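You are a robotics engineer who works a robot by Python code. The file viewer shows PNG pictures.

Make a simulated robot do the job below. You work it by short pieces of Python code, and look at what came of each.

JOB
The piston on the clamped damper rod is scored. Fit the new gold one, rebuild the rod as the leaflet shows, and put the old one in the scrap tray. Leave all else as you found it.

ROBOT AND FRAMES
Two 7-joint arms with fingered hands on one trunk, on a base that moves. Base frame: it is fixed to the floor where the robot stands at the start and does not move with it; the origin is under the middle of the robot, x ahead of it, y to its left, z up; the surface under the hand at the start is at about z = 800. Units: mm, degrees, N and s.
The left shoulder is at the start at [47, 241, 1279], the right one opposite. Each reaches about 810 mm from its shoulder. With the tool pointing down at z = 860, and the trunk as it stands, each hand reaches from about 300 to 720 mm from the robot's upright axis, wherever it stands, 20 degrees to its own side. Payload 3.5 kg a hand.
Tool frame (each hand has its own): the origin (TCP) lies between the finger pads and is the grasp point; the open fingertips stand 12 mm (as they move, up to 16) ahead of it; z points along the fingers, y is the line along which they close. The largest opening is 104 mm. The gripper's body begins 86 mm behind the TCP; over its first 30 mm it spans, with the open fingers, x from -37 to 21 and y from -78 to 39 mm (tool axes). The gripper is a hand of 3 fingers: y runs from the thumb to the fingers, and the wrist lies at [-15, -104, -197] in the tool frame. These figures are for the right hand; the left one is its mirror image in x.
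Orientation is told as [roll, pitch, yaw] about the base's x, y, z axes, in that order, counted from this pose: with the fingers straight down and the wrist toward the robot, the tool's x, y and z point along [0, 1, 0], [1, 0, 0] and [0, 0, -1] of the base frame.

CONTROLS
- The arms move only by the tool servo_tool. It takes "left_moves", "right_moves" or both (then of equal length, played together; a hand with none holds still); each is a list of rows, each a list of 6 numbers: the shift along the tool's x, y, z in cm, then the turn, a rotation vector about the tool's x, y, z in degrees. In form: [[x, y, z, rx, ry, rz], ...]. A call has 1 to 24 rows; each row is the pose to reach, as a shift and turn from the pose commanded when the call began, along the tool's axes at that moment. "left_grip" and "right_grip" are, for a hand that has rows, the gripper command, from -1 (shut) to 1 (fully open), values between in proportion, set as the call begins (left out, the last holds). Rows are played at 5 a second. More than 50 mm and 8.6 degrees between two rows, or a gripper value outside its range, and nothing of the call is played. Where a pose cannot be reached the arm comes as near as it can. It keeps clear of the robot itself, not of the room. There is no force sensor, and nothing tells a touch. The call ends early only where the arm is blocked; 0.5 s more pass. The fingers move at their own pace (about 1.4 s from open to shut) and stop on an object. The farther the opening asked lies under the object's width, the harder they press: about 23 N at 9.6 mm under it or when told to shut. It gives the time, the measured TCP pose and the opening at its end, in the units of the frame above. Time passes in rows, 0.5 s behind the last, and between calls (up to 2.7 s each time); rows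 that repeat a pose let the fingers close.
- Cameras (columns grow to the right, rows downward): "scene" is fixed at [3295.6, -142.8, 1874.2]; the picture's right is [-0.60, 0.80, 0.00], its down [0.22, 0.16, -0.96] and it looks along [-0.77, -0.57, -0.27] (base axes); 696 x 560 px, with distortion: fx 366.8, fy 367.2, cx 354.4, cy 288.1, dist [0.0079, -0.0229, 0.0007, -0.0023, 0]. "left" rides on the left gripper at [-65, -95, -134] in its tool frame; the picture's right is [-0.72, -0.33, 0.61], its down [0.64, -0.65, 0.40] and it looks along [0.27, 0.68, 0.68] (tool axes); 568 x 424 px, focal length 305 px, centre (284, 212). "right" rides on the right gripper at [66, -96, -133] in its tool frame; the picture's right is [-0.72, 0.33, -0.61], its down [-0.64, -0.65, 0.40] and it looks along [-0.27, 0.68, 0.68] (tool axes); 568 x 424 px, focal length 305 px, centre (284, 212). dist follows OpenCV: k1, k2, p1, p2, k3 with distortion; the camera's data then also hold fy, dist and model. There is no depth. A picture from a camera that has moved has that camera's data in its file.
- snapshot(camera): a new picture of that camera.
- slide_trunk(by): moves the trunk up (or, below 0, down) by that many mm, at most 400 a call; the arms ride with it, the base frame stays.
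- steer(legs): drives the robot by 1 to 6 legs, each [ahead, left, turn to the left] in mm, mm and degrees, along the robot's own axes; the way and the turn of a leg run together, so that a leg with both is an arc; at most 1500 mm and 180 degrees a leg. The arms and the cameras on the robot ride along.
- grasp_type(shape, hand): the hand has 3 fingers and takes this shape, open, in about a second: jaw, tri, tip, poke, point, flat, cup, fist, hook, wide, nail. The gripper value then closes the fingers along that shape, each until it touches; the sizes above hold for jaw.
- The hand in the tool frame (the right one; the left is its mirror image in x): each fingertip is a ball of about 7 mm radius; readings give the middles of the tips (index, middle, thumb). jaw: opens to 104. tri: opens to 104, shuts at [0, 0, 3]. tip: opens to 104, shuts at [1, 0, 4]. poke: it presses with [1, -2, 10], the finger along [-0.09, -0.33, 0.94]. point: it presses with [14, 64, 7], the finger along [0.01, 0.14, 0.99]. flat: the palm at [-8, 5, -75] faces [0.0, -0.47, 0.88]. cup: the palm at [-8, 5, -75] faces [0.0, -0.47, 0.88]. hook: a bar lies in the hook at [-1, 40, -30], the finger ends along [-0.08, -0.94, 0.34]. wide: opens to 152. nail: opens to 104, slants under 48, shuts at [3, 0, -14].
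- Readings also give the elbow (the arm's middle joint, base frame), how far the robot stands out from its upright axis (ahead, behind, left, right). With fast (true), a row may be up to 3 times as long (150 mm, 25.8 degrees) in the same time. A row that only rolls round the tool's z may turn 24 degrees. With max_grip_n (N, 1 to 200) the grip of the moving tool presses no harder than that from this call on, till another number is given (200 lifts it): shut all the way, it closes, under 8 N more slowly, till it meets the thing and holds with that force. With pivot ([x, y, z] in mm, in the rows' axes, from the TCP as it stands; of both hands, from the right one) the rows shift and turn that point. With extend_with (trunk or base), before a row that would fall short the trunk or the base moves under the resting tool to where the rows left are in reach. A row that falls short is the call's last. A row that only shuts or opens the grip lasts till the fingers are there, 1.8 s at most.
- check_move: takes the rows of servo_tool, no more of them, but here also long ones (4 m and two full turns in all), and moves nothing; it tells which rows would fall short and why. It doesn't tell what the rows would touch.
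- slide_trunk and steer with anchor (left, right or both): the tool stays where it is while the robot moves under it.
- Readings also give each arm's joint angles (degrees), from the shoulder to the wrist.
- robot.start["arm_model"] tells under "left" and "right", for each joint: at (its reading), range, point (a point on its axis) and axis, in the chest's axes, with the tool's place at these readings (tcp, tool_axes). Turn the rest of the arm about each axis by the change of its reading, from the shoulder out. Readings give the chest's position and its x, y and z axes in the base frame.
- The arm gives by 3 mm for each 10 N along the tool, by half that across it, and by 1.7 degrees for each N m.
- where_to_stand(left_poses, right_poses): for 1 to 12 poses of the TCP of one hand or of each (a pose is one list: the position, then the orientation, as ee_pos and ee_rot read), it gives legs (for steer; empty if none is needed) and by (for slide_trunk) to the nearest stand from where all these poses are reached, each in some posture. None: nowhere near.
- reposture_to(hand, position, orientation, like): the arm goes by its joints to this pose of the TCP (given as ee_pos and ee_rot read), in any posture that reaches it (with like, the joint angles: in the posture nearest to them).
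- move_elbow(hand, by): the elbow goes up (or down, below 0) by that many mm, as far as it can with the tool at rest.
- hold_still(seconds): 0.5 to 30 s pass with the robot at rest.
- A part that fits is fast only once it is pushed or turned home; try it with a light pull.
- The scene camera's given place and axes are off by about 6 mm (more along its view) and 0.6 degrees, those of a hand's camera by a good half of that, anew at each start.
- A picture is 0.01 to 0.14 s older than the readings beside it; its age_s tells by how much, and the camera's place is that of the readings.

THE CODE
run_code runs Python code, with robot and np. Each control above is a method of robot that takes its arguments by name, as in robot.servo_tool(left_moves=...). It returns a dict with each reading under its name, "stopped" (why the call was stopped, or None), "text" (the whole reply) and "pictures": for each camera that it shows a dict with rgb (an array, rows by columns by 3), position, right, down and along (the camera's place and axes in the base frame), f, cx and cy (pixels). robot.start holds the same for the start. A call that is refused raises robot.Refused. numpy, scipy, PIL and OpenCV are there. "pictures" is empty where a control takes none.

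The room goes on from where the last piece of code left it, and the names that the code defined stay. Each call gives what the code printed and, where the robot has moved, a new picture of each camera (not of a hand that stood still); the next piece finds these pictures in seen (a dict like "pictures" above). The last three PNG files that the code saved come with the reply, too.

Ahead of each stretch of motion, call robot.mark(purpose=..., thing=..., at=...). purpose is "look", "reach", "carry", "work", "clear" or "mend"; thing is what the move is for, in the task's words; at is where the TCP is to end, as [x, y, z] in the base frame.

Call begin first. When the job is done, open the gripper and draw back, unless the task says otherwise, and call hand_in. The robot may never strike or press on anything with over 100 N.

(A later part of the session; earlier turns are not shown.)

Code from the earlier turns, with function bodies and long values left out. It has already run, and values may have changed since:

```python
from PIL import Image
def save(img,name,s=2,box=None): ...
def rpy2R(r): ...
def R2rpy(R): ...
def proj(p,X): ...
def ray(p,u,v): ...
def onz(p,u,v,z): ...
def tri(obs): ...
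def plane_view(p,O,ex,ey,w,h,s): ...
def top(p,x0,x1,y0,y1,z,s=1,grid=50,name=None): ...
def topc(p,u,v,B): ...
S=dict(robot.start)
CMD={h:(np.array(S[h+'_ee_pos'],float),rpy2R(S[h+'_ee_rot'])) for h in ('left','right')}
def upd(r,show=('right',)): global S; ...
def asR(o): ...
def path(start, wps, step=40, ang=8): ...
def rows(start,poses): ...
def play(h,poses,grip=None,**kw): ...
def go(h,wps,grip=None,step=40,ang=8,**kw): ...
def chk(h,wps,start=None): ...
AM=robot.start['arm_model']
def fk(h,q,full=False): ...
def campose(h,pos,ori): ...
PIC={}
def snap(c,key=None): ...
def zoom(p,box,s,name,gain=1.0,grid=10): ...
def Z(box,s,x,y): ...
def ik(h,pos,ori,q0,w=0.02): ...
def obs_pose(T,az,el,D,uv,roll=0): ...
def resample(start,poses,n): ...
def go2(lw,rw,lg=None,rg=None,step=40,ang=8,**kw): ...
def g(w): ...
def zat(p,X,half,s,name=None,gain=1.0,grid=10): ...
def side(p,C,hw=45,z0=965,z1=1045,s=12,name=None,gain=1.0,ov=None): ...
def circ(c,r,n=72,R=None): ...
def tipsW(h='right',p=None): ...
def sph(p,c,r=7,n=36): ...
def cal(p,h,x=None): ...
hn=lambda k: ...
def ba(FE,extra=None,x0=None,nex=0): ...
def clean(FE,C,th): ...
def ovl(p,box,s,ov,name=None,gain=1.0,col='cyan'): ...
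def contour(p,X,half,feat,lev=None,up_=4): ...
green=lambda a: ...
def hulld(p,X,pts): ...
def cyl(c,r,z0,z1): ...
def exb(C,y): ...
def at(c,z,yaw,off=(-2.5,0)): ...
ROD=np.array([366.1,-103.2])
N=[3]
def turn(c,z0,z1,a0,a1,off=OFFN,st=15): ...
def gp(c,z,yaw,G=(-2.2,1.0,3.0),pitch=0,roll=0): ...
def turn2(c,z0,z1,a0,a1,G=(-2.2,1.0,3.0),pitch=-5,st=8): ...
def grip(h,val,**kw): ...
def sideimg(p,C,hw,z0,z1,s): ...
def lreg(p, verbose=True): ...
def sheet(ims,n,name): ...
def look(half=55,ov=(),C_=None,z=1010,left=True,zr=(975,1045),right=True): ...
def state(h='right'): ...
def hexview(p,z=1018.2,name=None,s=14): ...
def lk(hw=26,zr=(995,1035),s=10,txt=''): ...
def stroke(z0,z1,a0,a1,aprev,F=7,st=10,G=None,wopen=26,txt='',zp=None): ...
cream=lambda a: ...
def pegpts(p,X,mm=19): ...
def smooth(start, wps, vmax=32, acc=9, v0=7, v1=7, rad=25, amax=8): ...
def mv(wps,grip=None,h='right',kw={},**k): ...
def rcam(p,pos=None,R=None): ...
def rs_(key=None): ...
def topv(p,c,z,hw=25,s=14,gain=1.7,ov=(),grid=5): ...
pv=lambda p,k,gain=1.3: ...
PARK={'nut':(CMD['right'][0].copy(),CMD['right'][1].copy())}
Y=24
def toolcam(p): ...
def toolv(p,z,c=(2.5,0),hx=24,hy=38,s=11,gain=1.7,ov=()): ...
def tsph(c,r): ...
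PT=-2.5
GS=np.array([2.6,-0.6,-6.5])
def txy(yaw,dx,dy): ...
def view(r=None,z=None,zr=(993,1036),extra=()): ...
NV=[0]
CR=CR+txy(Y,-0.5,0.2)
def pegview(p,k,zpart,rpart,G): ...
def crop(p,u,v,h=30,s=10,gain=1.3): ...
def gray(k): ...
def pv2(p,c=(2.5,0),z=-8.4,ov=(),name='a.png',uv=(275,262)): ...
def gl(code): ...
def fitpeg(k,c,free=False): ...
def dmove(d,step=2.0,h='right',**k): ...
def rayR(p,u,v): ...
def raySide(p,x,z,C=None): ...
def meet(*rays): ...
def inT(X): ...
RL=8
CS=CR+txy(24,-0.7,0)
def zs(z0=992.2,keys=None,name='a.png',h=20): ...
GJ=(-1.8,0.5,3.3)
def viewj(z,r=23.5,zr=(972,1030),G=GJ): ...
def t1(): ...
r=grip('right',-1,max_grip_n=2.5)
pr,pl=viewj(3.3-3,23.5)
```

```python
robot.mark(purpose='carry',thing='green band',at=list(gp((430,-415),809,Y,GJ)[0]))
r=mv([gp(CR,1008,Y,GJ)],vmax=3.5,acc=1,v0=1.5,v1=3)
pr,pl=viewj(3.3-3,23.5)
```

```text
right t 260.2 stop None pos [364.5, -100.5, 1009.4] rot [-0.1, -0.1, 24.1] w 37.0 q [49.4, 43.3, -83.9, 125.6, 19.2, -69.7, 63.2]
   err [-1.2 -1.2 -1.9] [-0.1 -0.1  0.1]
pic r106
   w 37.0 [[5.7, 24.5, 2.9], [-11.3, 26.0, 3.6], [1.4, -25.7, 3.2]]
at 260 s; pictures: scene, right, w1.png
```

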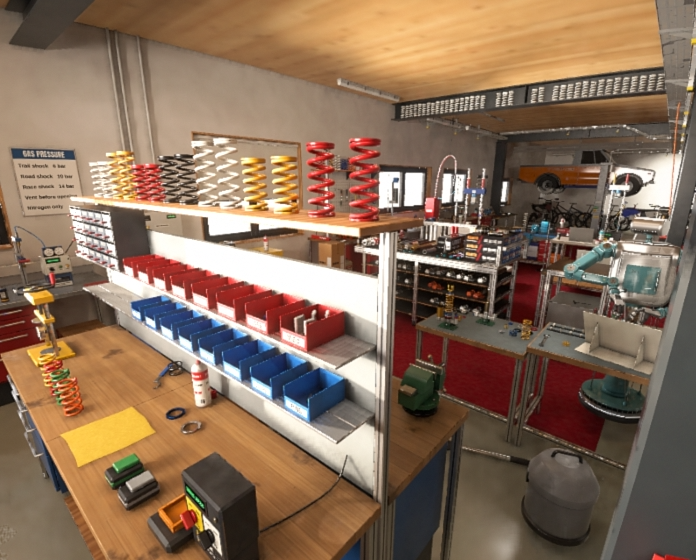

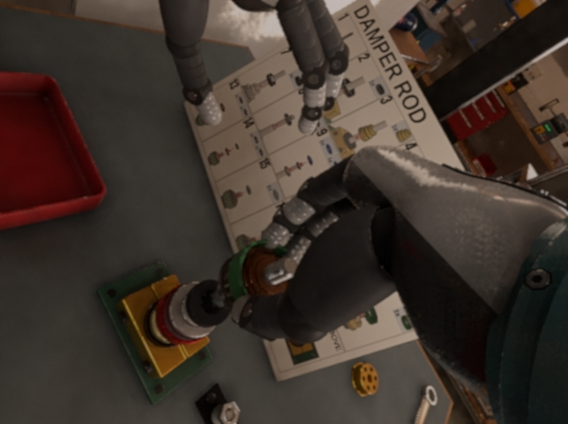

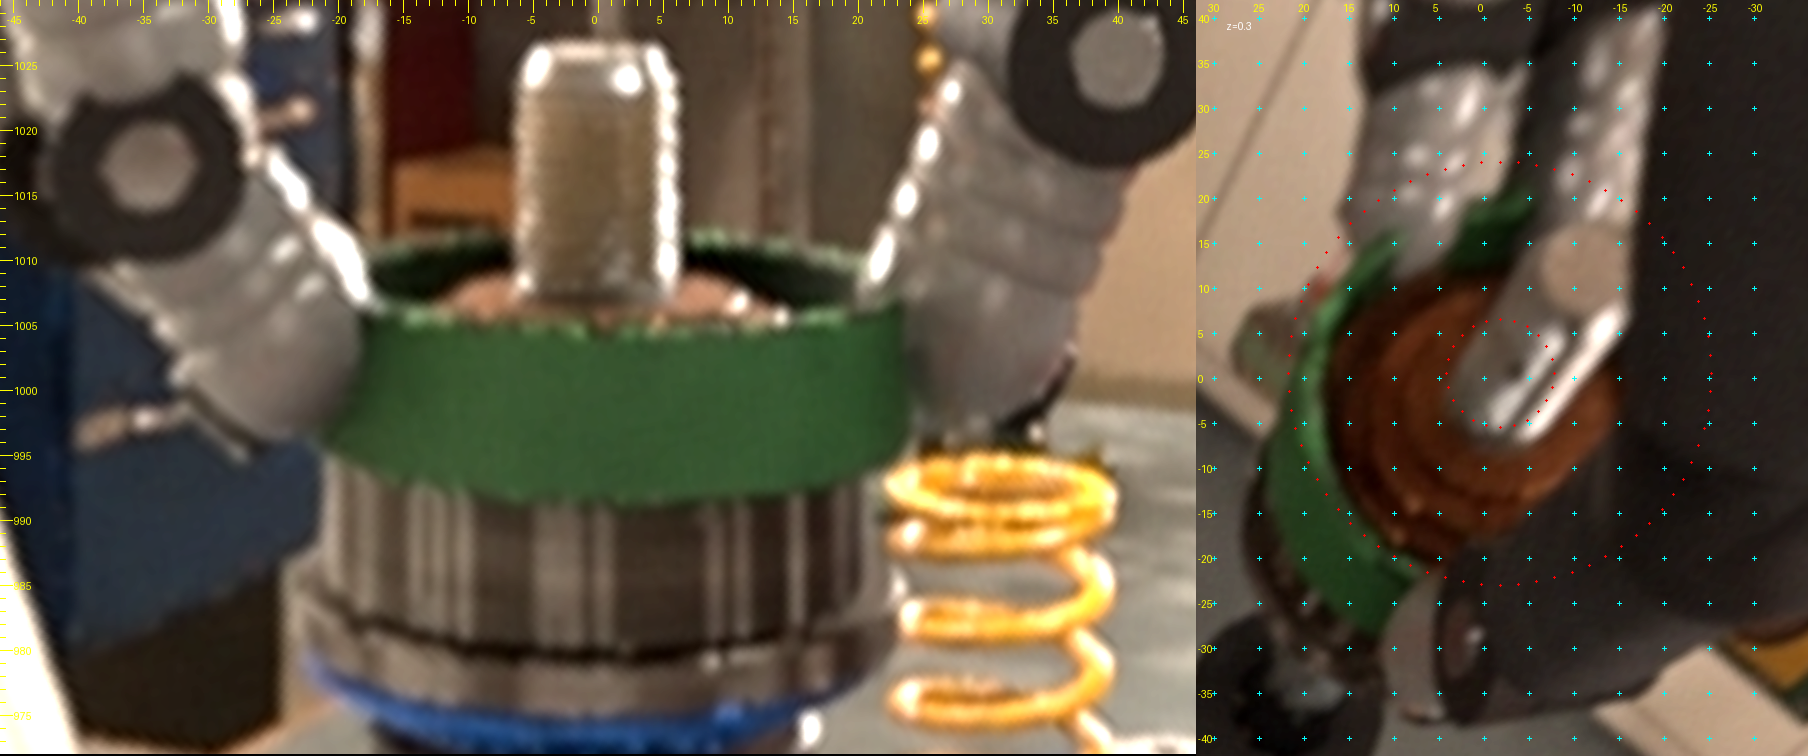

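```python
r=mv([gp(CR,1016,Y,GJ)],grip=g(40),vmax=2,acc=1,v0=1.5,v1=2)
pr,pl=viewj(3.3-3,23.5)
```

```text
right t 261.5 stop None pos [364.1, -99.8, 1018.9] rot [-0.1, -0.1, 24.2] w 38.6 q [50.1, 43.6, -83.2, 126.6, 20.5, -70.7, 62.9]
   err [-1.6 -0.5 -0.4] [-0.1 -0.1  0.2]
pic r107
   w 38.6 [[7.1, 24.4, 4.2], [-10.7, 26.9, 3.7], [0.4, -27.8, 2.4]]
at 262 s; pictures: scene, right, w2.png
```

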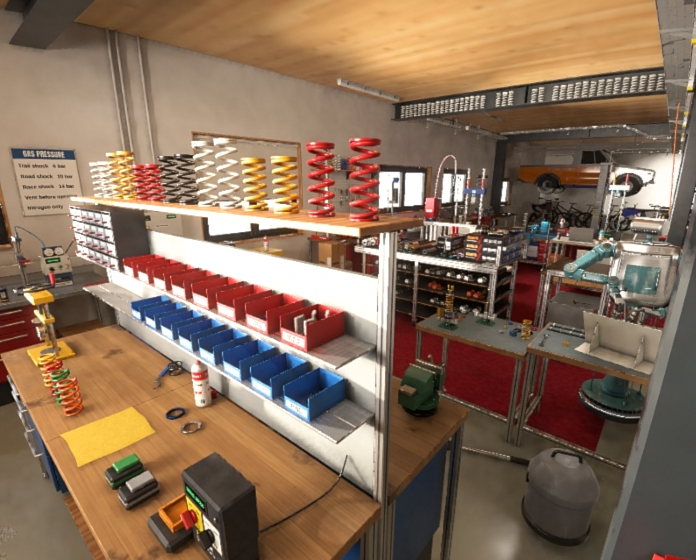

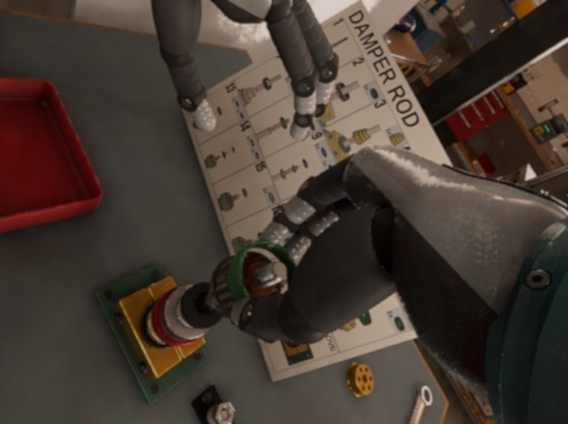

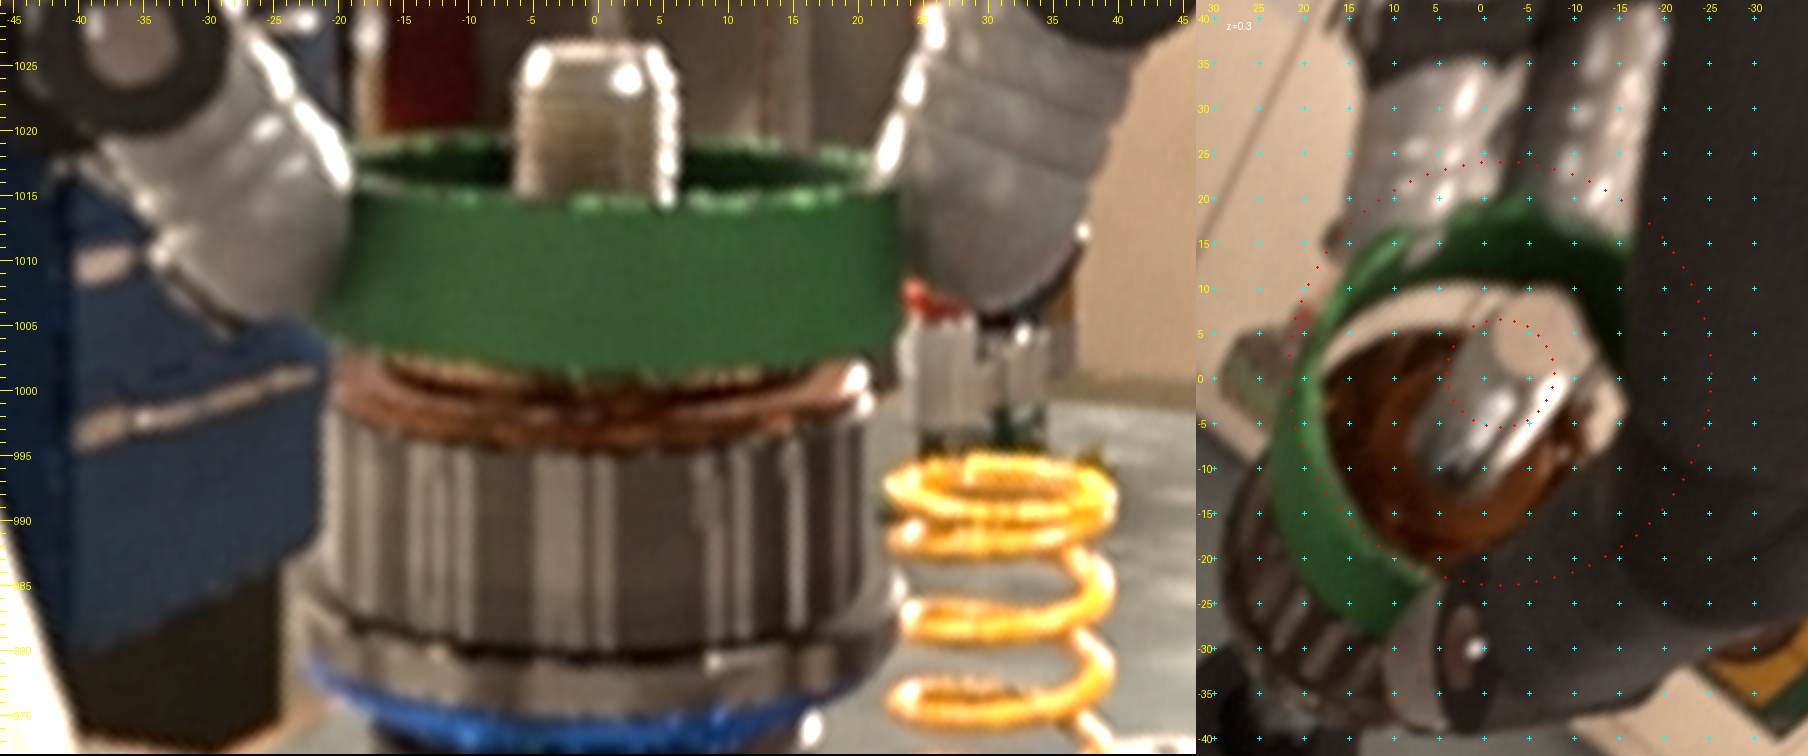

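```python
CB=np.array([432.,-415.])
r=mv([gp(CR,1047,Y,GJ),gp((385,-230),1040,Y,GJ),gp(CB,875,Y,GJ),gp(CB,812.6,Y,GJ)],vmax=34,acc=7,v0=5,v1=3,rad=45)
pr=rs_()
def benchv(p,c,z,hw=40,s=9,ov=(),uv=(268,270),h=45,name='a.png'):
    sheet([crop(p,uv[0],uv[1],h=h,s=8,gain=1.5),topv(p,c,z,hw,s,1.5,ov=ov)],2,name)
benchv(pr,CB,812,ov=[circ([*CB,800],23.7),circ([*CB,812],23.7)]); print(S['right_fingertips'])
```

```text
right t 265.8 stop None pos [430.0, -414.7, 815.0] rot [0.0, 0.0, 24.2] w 38.6 q [60.2, 46.6, -132.3, 54.8, 59.0, 17.1, 37.7]
   err [-0.8 -1.1 -0.9] [0.  0.  0.2]
pic r108
[[7.1, 24.4, 4.2], [-10.7, 26.9, 3.7], [0.4, -27.8, 2.4]]
at 266 s; pictures: scene, right, a.png
```

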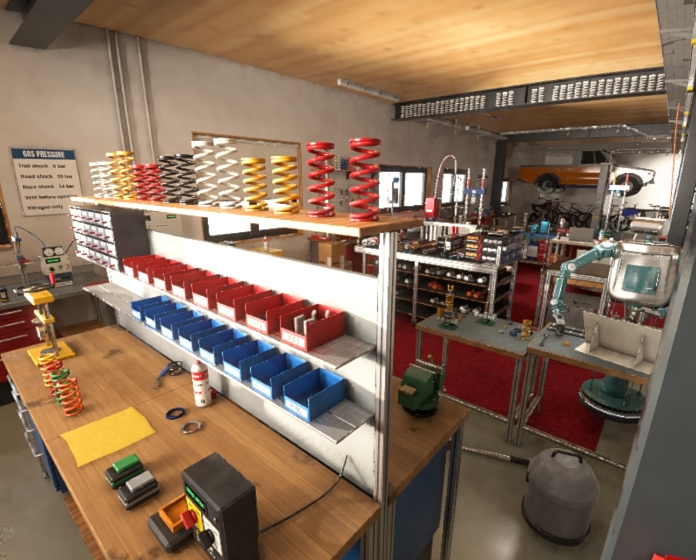

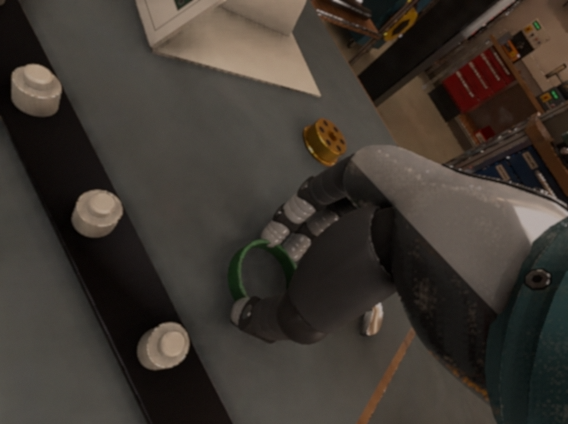

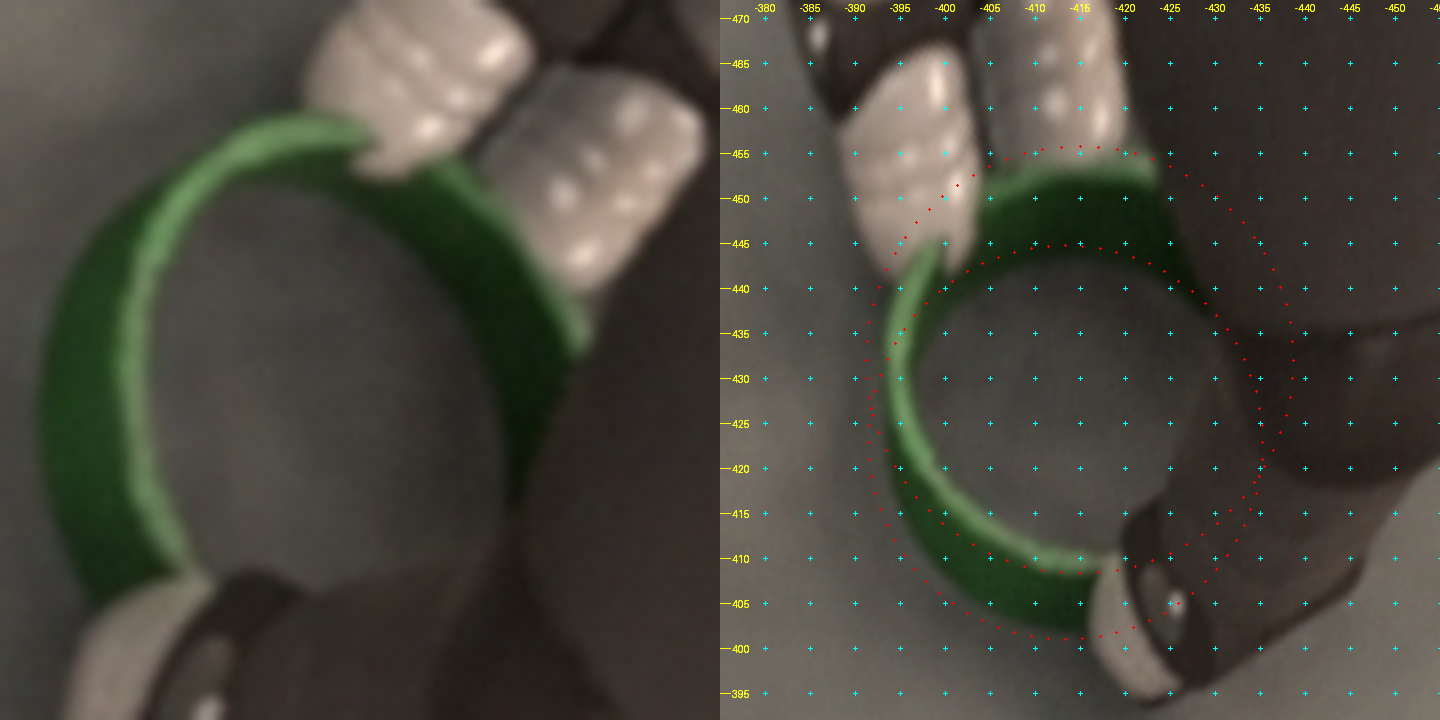

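```python
robot.mark(purpose='clear',thing='green band',at=list(gp(CB,860,Y,GJ)[0]))
r=grip('right',g(57),max_grip_n=200)
PARK['band']=CMD['right']; pb=rs_()
robot.mark(purpose='reach',thing='old piston',at=list(gp(CR,994.3,Y,GJ)[0]))
r=mv([gp(CB,875,Y,GJ),gp((385,-230),1045,Y,GJ),gp(CR,1050,Y,GJ),gp(CR,1003,Y,GJ)],vmax=36,acc=8,v0=5,v1=4,rad=45)
benchv(pb,CB,812,ov=[circ([*CB,800],23.7),circ([*CB,812],23.7)])
pr,pl=viewj(3.3+2.3,20)
```

```text
right t 266.6 stop None pos [430.1, -414.5, 815.1] rot [0.0, 0.0, 24.2] w 54.8 q [60.2, 46.7, -132.2, 54.9, 59.1, 17.1, 37.4]
   tips [[7.5, 35.4, 4.5], [-11.0, 35.4, 3.9], [-0.3, -35.9, 2.9]] [[459.3, -393.1, 810.6], [466.9, -410.0, 811.2], [397.5, -429.5, 812.2]]
pic r109
right t 270.4 stop None pos [363.9, -102.0, 1004.9] rot [0.0, 0.1, 24.2] w 55.2 q [55.1, 43.7, -91.1, 125.0, 19.1, -67.2, 68.1]
   err [-1.8 -2.7 -1.4] [-0.   0.1  0.2]
pic r110
   w 55.2 [[7.5, 35.4, 4.5], [-11.0, 35.4, 3.9], [-0.3, -35.9, 2.9]]
at 270 s; pictures: scene, right, a.png, w0.png
```

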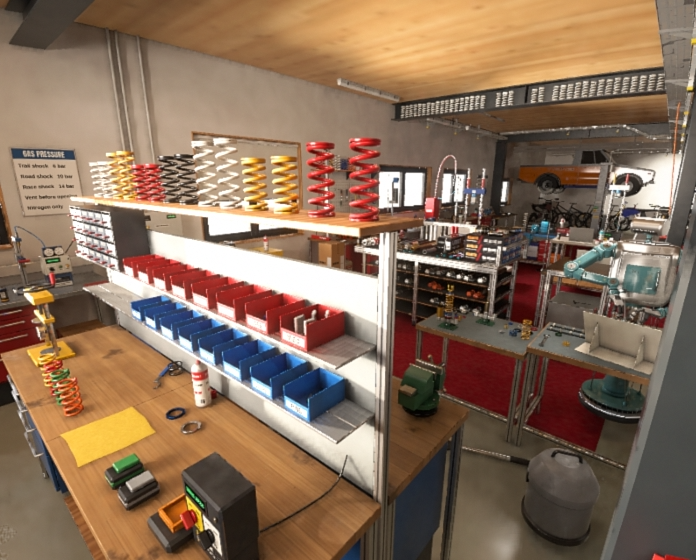

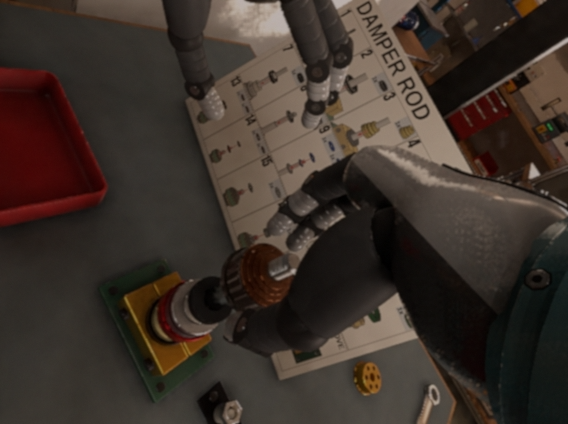

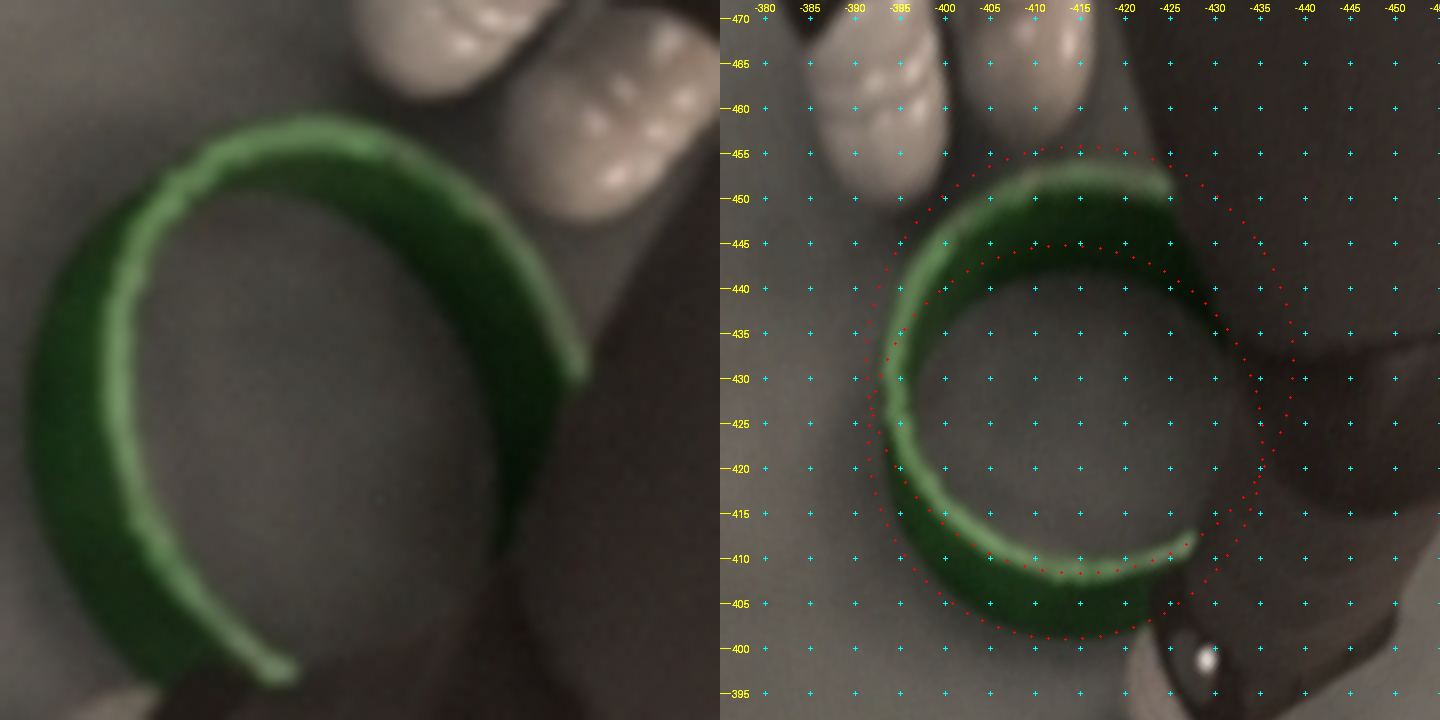

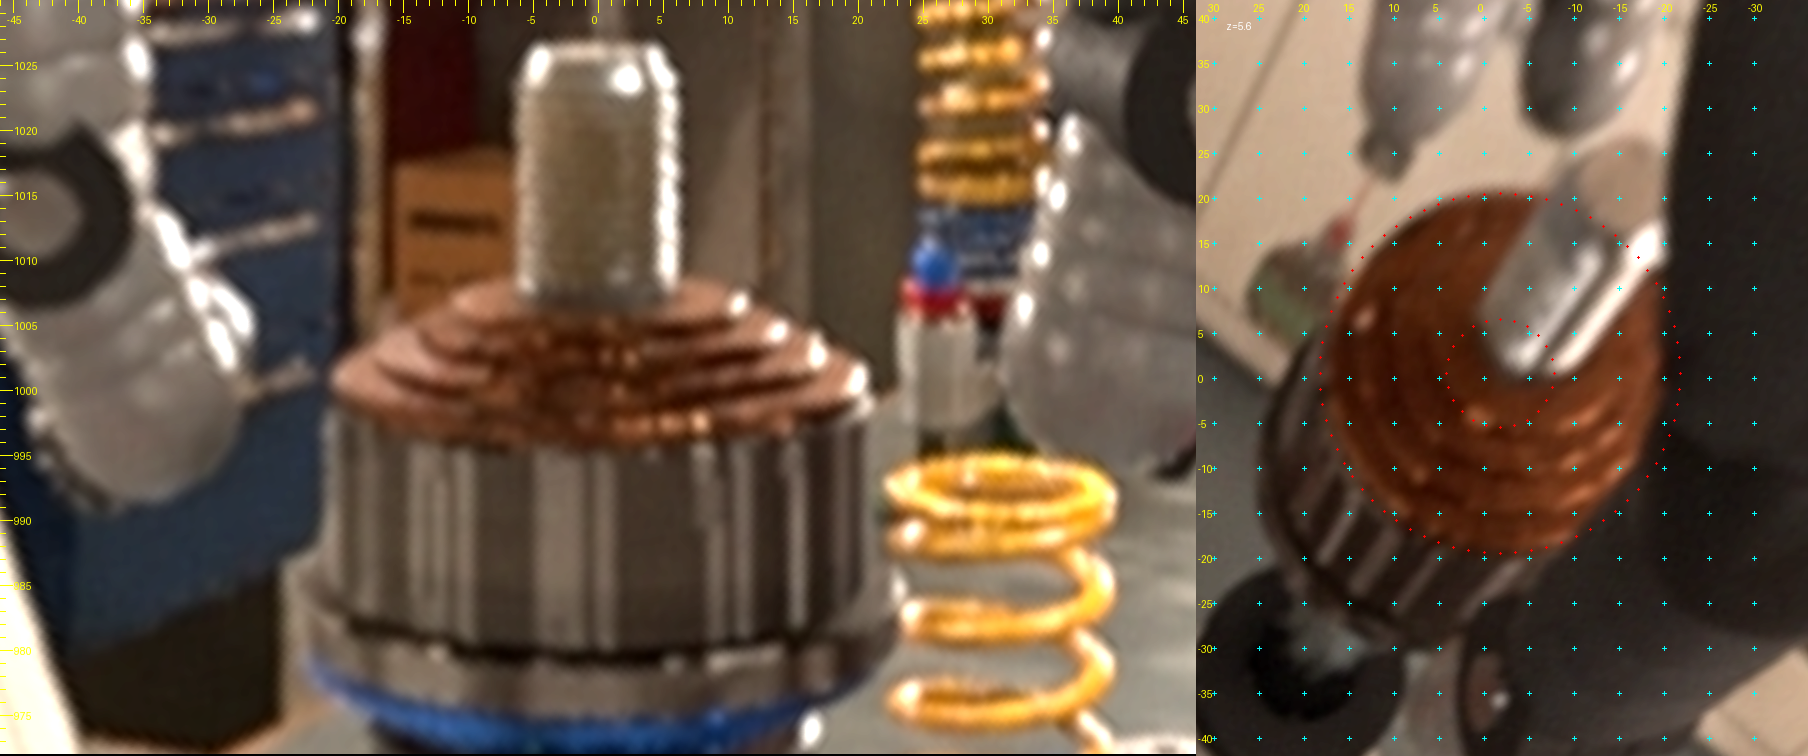

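```python
CJ=CR+txy(24,0,0.7)
r=mv([gp(CJ,994.6,Y,GJ)],grip=g(50),vmax=5,acc=3,v0=3,v1=3)
r=grip('right',-1,max_grip_n=6)
pr,pl=viewj(3.3-6,20)
robot.mark(purpose='carry',thing='old piston',at=list(gp((458,-340),812.6,Y,GJ)[0]))
r=mv([gp(CJ,1002,Y,GJ)],vmax=2.5,acc=1,v0=1.2,v1=2.5)
pr,pl=viewj(3.3-6,20)
```

```text
right t 271.3 stop None pos [365.0, -101.6, 996.6] rot [0.0, 0.0, 24.2] w 50.4 q [55.3, 43.4, -92.6, 123.5, 18.0, -65.7, 69.0]
   err [-1.3 -2.6 -1.3] [0.  0.  0.2]
right t 272.6 stop None pos [365.2, -101.4, 997.1] rot [0.0, 0.0, 24.2] w 36.1 q [55.3, 43.4, -92.5, 123.6, 18.1, -65.8, 68.9]
   tips [[6.2, 24.3, 4.4], [-10.8, 23.4, 3.7], [0.4, -25.5, 2.3]] [[384.8, -85.8, 992.7], [391.0, -101.7, 993.4], [341.8, -111.5, 994.8]]
pic r111
   w 36.1 [[6.2, 24.3, 4.4], [-10.8, 23.4, 3.7], [0.4, -25.5, 2.3]]
right t 273.9 stop None pos [365.9, -99.5, 1002.3] rot [0.0, 0.0, 24.2] w 35.1 q [55.8, 43.3, -92.1, 124.2, 19.0, -66.6, 68.7]
   err [-0.4 -0.5 -3. ] [0.  0.  0.2]
pic r112
   w 35.1 [[6.2, 24.3, 4.4], [-12.0, 23.5, 4.4], [0.4, -25.5, 2.3]]
at 274 s; pictures: scene, right, w1.png, w2.png
```

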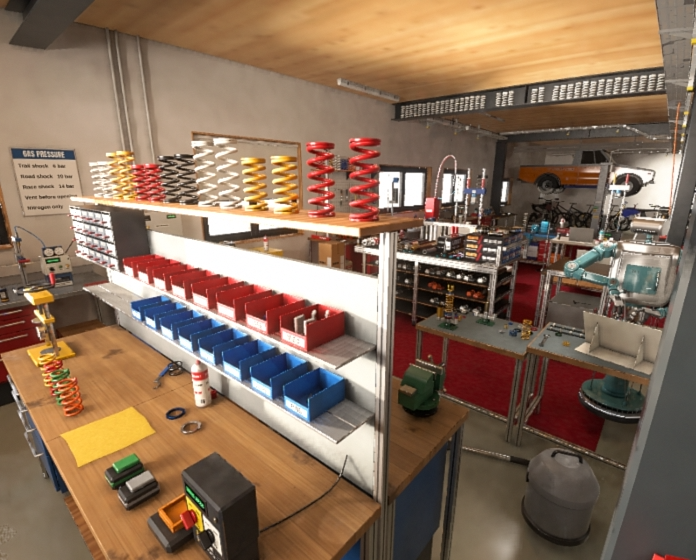

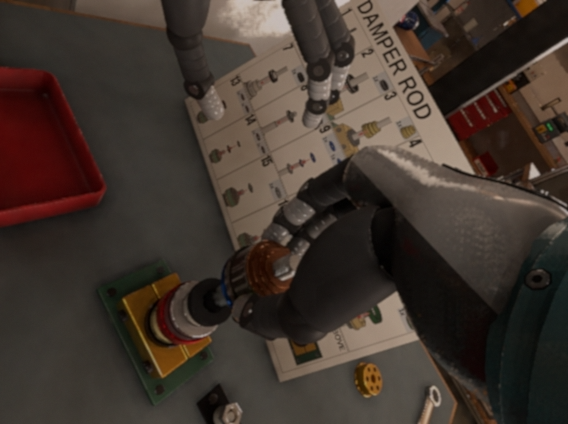

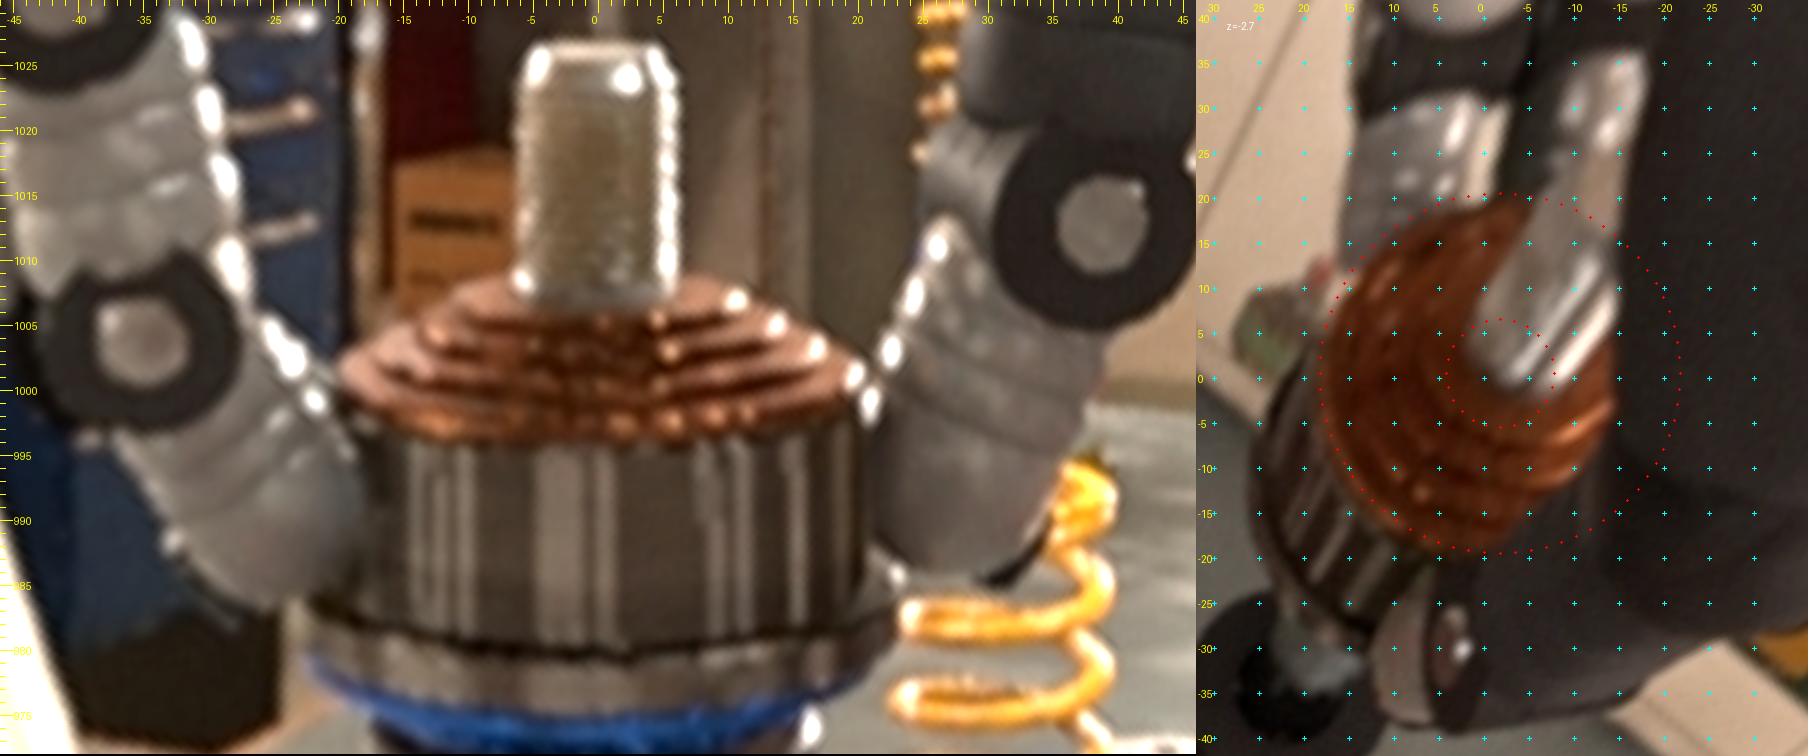

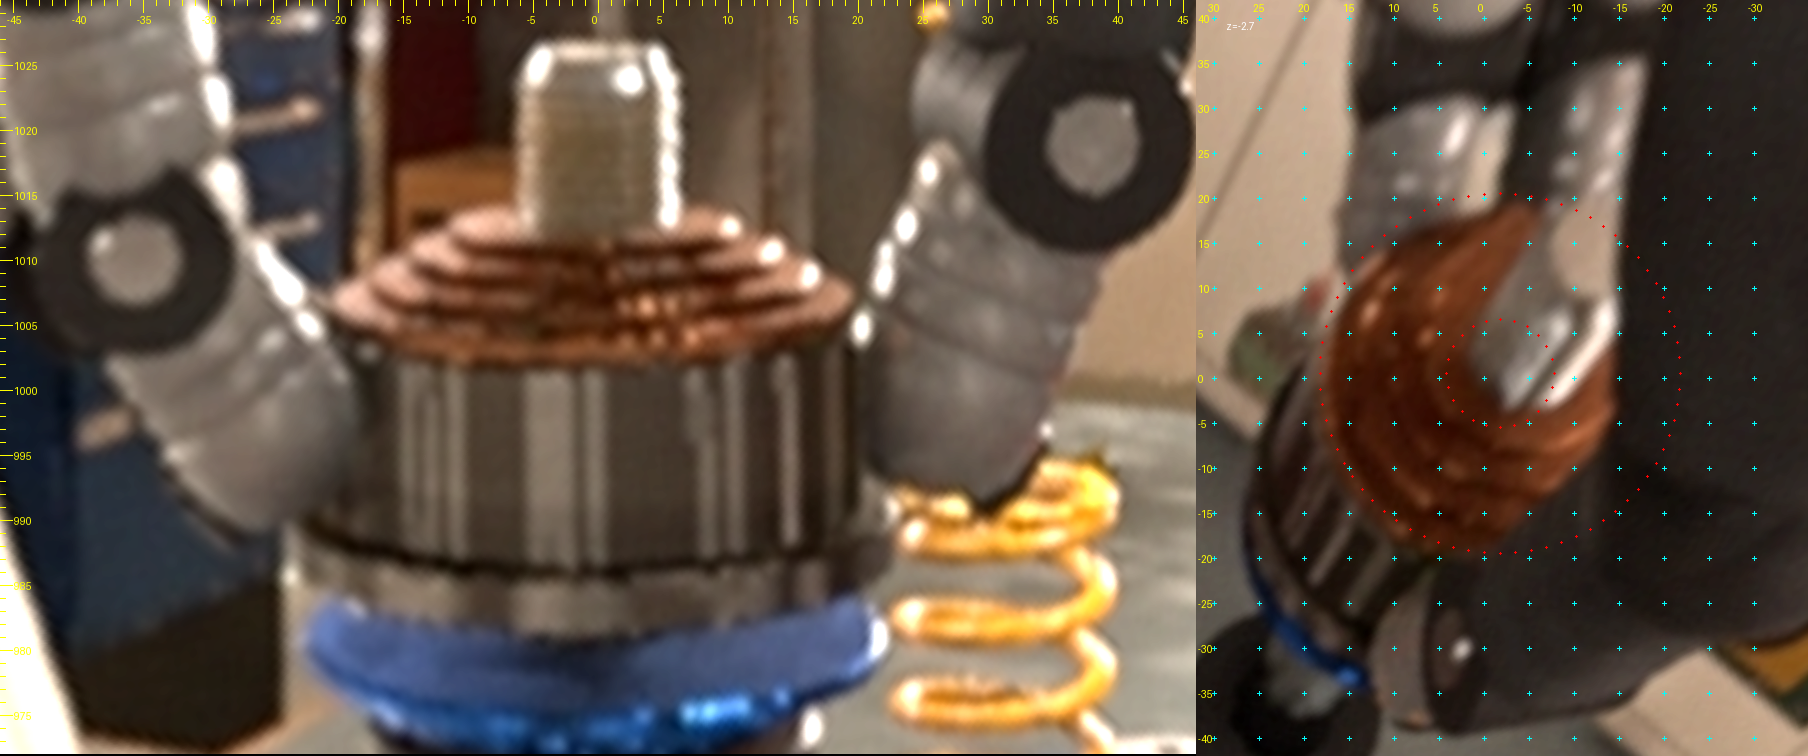

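```python
r=mv([gp(CJ,1046,Y,GJ)],vmax=7,acc=1.5,v0=2.5,v1=4)
pr,pl=viewj(3.3-6,20,zr=(1008,1066))
```

```text
right t 275.9 stop None pos [365.2, -100.9, 1049.2] rot [0.0, 0.0, 24.2] w 35.3 q [59.9, 44.7, -88.7, 130.1, 25.5, -71.9, 67.4]
   err [-1.1 -1.9 -0.1] [0.  0.  0.2]
pic r113
   w 35.3 [[6.2, 24.3, 4.4], [-12.0, 23.5, 4.4], [0.4, -25.5, 2.3]]
at 276 s; pictures: scene, right, w0.png
```

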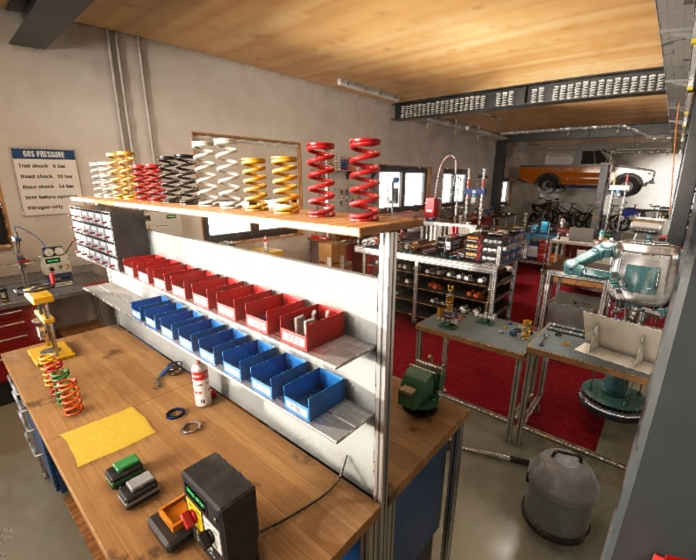

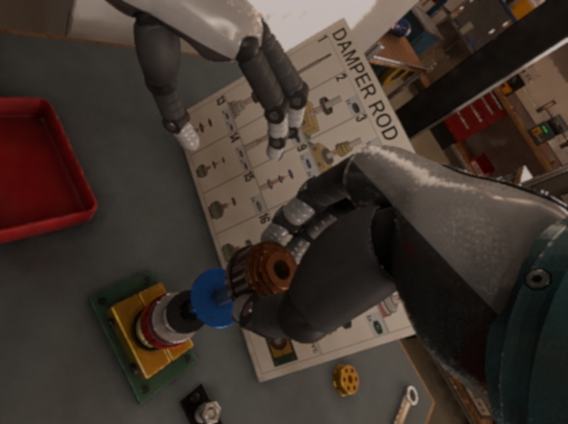

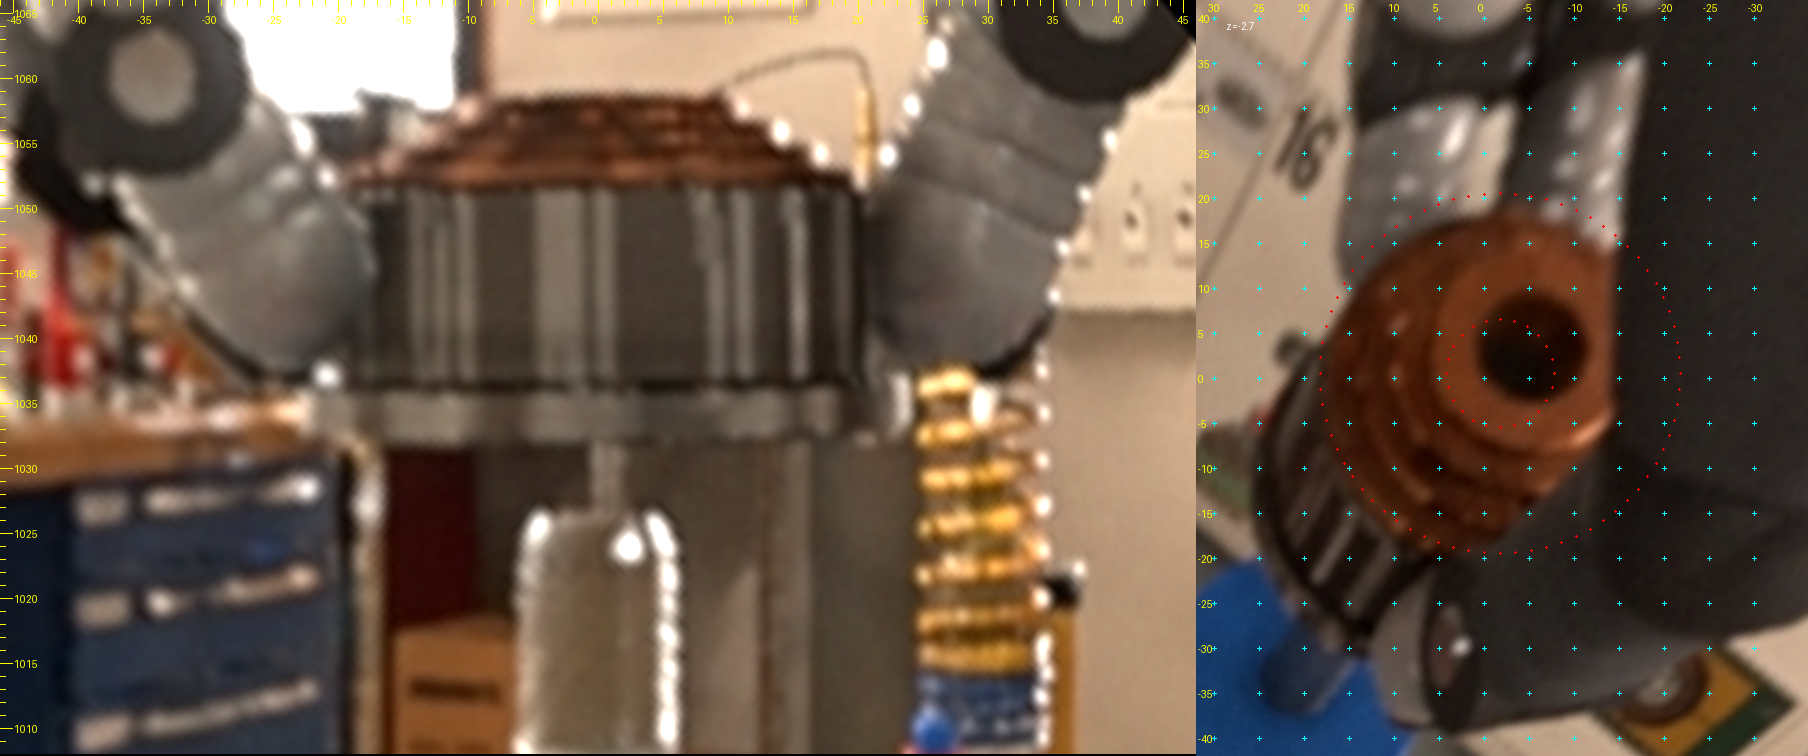

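```python
def t1():
    for c,yaws in (((258,-112),(24,69,114)),((275,-25),(24,69,114)),((450,-340),(-66,-40,24,50)),((322,-310),(-66,24,90))):
        for yw in yaws:
            r=robot.check_move(right_moves=rows(CMD['right'],[(lambda w:(w[0],rpy2R(w[1])))(gp(c,z,y_,GS)) for z,y_ in ((1050,24),(900,yw),(816,yw))]))
            w=gp(c,816,yw,GS); q,e=ik('right',w[0],w[1],S['right_joint_angles'] if 'right_joint_angles' in S else S['right_joints'])
            print(c,yw,r['text'].split('right fingertips')[0].replace('\n',' | ')[:200],np.round(q),round(e,1))
print([k for k in S if k.startswith('right')]); print(AM['right']['range'])
try: t1()
except Exception as e: print(e)
```

```text
['right_ee_pos', 'right_ee_rot', 'right_gripper_width', 'right_shape', 'right_fingertips', 'right_joint angles', 'right_elbow', "right joints allow a turn about the tool's z of"]
[[-66.0, 170.0], [-23.0, 147.0], [-147.0, 147.0], [2.0, 144.0], [-164.0, 164.0], [-115.0, 115.0], [-172.0, 172.0]]
'right_joints'
at 276 s; pictures: scene
```

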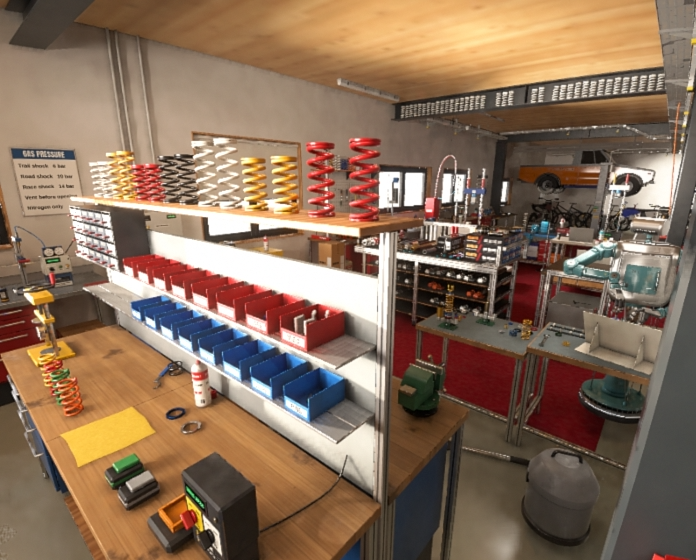

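```python
def t1():
    for c,yaws in (((258,-112),(24,69,114)),((275,-25),(24,69,114)),((450,-340),(-66,-40,24,50))):
        for yw in yaws:
            r=robot.check_move(right_moves=rows(CMD['right'],[(lambda w:(w[0],rpy2R(w[1])))(gp(c,z,y_,GS)) for z,y_ in ((1050,24),(900,yw),(816,yw))]))
            w=gp(c,816,yw,GS); q,e=ik('right',w[0],w[1],S['right_joint angles'])
            print(c,yw,r['text'].split('right fingertips')[0].replace('\n',' | ')[:200],np.round(q),round(e,1))
t1()
def t2():
    ims=[top(rcam(PIC[k]),170,470,-260,260,800,1.7,grid=50) for k in ('r96','r113')]
    sheet([i.point(lambda v:min(255,v*1.5)) for i in ims],2,'a.png')
t2()
```

```text
(258, -112) 24 right hand would fall short: row 1 (row 1: joint 4 at its end (1 is at the shoulder); short by 26.0 mm and 0.0 degrees; another posture of the arm reaches the last pose; with extend_with the robot loo [  29.   38. -100.  101.  -19.  -52.   87.] 0.0
(258, -112) 69 right hand would fall short: row 1 (row 1: joint 4 at its end (1 is at the shoulder); short by 26.0 mm and 0.0 degrees; another posture of the arm reaches the last pose; with extend_with the robot loo [  46.   39. -113.   94.    5.  -16.   44.] 0.0
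(258, -112) 114 right hand would fall short: row 1, 2 (row 1: joint 4 at its end (1 is at the shoulder); short by 26.0 mm and 0.0 degrees; another posture of the arm reaches the last pose; with extend_with the robot  [ 30.  33. -76.  80.  83. -50. -85.] 0.1
(275, -25) 24 right hand would fall short: row 1, 2 (row 1: the arm would meet the robot's body; short by 33.0 mm and 0.0 degrees; another posture of the arm reaches the last pose; with extend_with the robot looks  [  32.   23. -101.   92.  -12.  -57.   85.] 0.0
(275, -25) 69 right hand would fall short: row 1, 2 (row 1: the arm would meet the robot's body; short by 33.0 mm and 0.0 degrees; another posture of the arm reaches the last pose; with extend_with the robot looks  [  48.   25. -113.   88.   11.  -22.   44.] 0.0
(275, -25) 114 right hand would fall short: row 1, 2 (row 1: the arm would meet the robot's body; short by 33.0 mm and 0.0 degrees; another posture of the arm reaches the last pose; with extend_with the robot looks  [ 33.  19. -78.  71.  79. -50. -78.] 0.1
(450, -340) -66 every row is in reach |  [ 40.  30. -79.  62.  17. -71. 122.] 0.0
(450, -340) -40 every row is in reach |  [ 38.  39. -82.  70.  10. -56. 108.] 0.0
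(450, -340) 24 every row is in reach |  [  51.   45. -107.   60.   20.    1.   63.] 0.0
(450, -340) 50 every row is in reach |  [  55.   37. -117.   41.    3.   29.   67.] 0.1
at 276 s; pictures: scene, a.png
```

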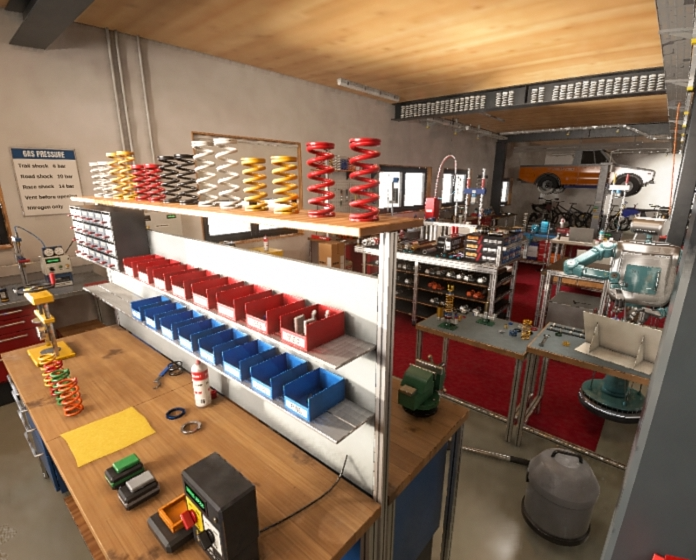

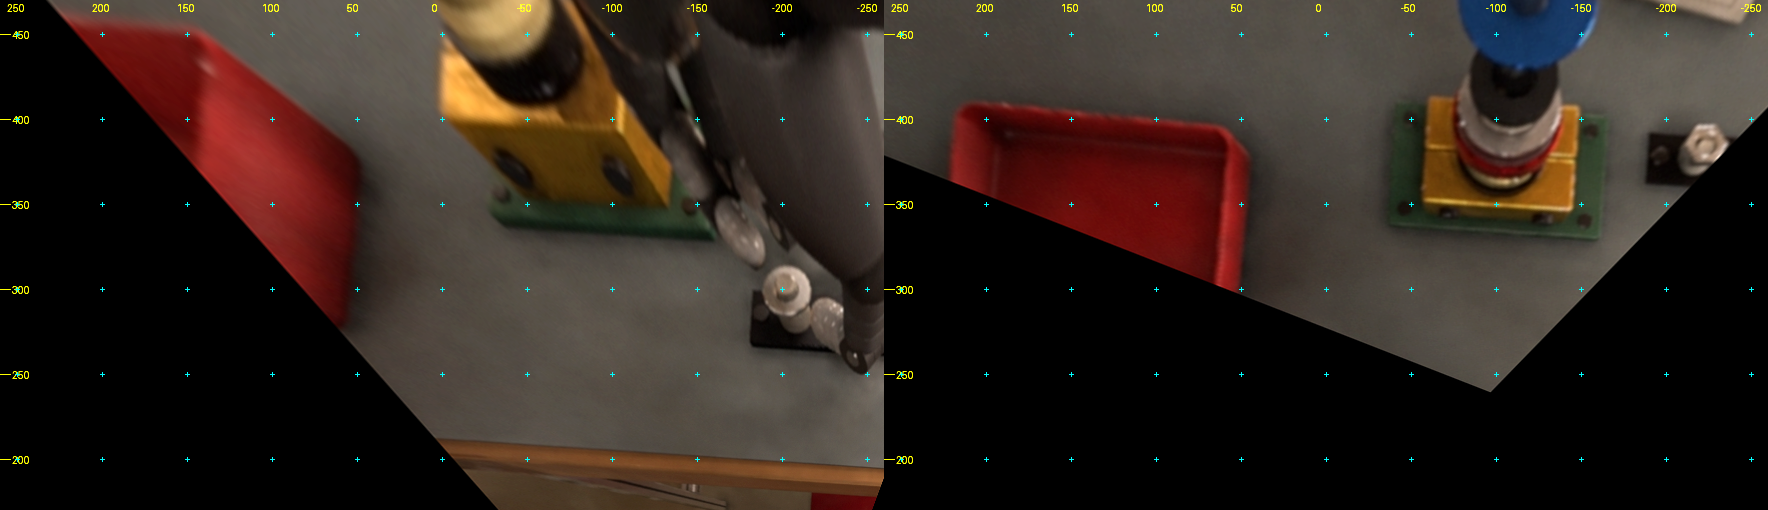

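```python
CO=np.array([448.,-340.])
robot.mark(purpose='carry',thing='old piston',at=list(gp(CO,812.6,Y,GJ)[0]))
r=mv([gp(CJ,1052,Y,GJ),gp((385,-225),1040,Y,GJ),gp(CO+[-8,0],890,Y,GJ),gp(CO,840,Y,GJ),gp(CO,812.6,Y,GJ)],vmax=26,acc=4,v0=4,v1=1.5,rad=50)
pr=rs_(); print(S['right_fingertips'])
benchv(pr,CO,820,ov=[circ([*CO,800],23.5),circ([*CO,820],20),circ([*CO,826],6.2,24)])
```

```text
right t 280.4 stop None pos [446.5, -340.3, 814.9] rot [0.1, -0.1, 24.2] w 34.3 q [50.3, 47.0, -105.0, 63.2, 43.5, -0.7, 37.4]
   err [-0.3 -1.7 -1. ] [ 0.1 -0.1  0.2]
pic r114
[[6.5, 22.6, 3.8], [-10.4, 22.9, 3.8], [0.4, -25.5, 2.3]]
at 280 s; pictures: scene, right, a.png
```

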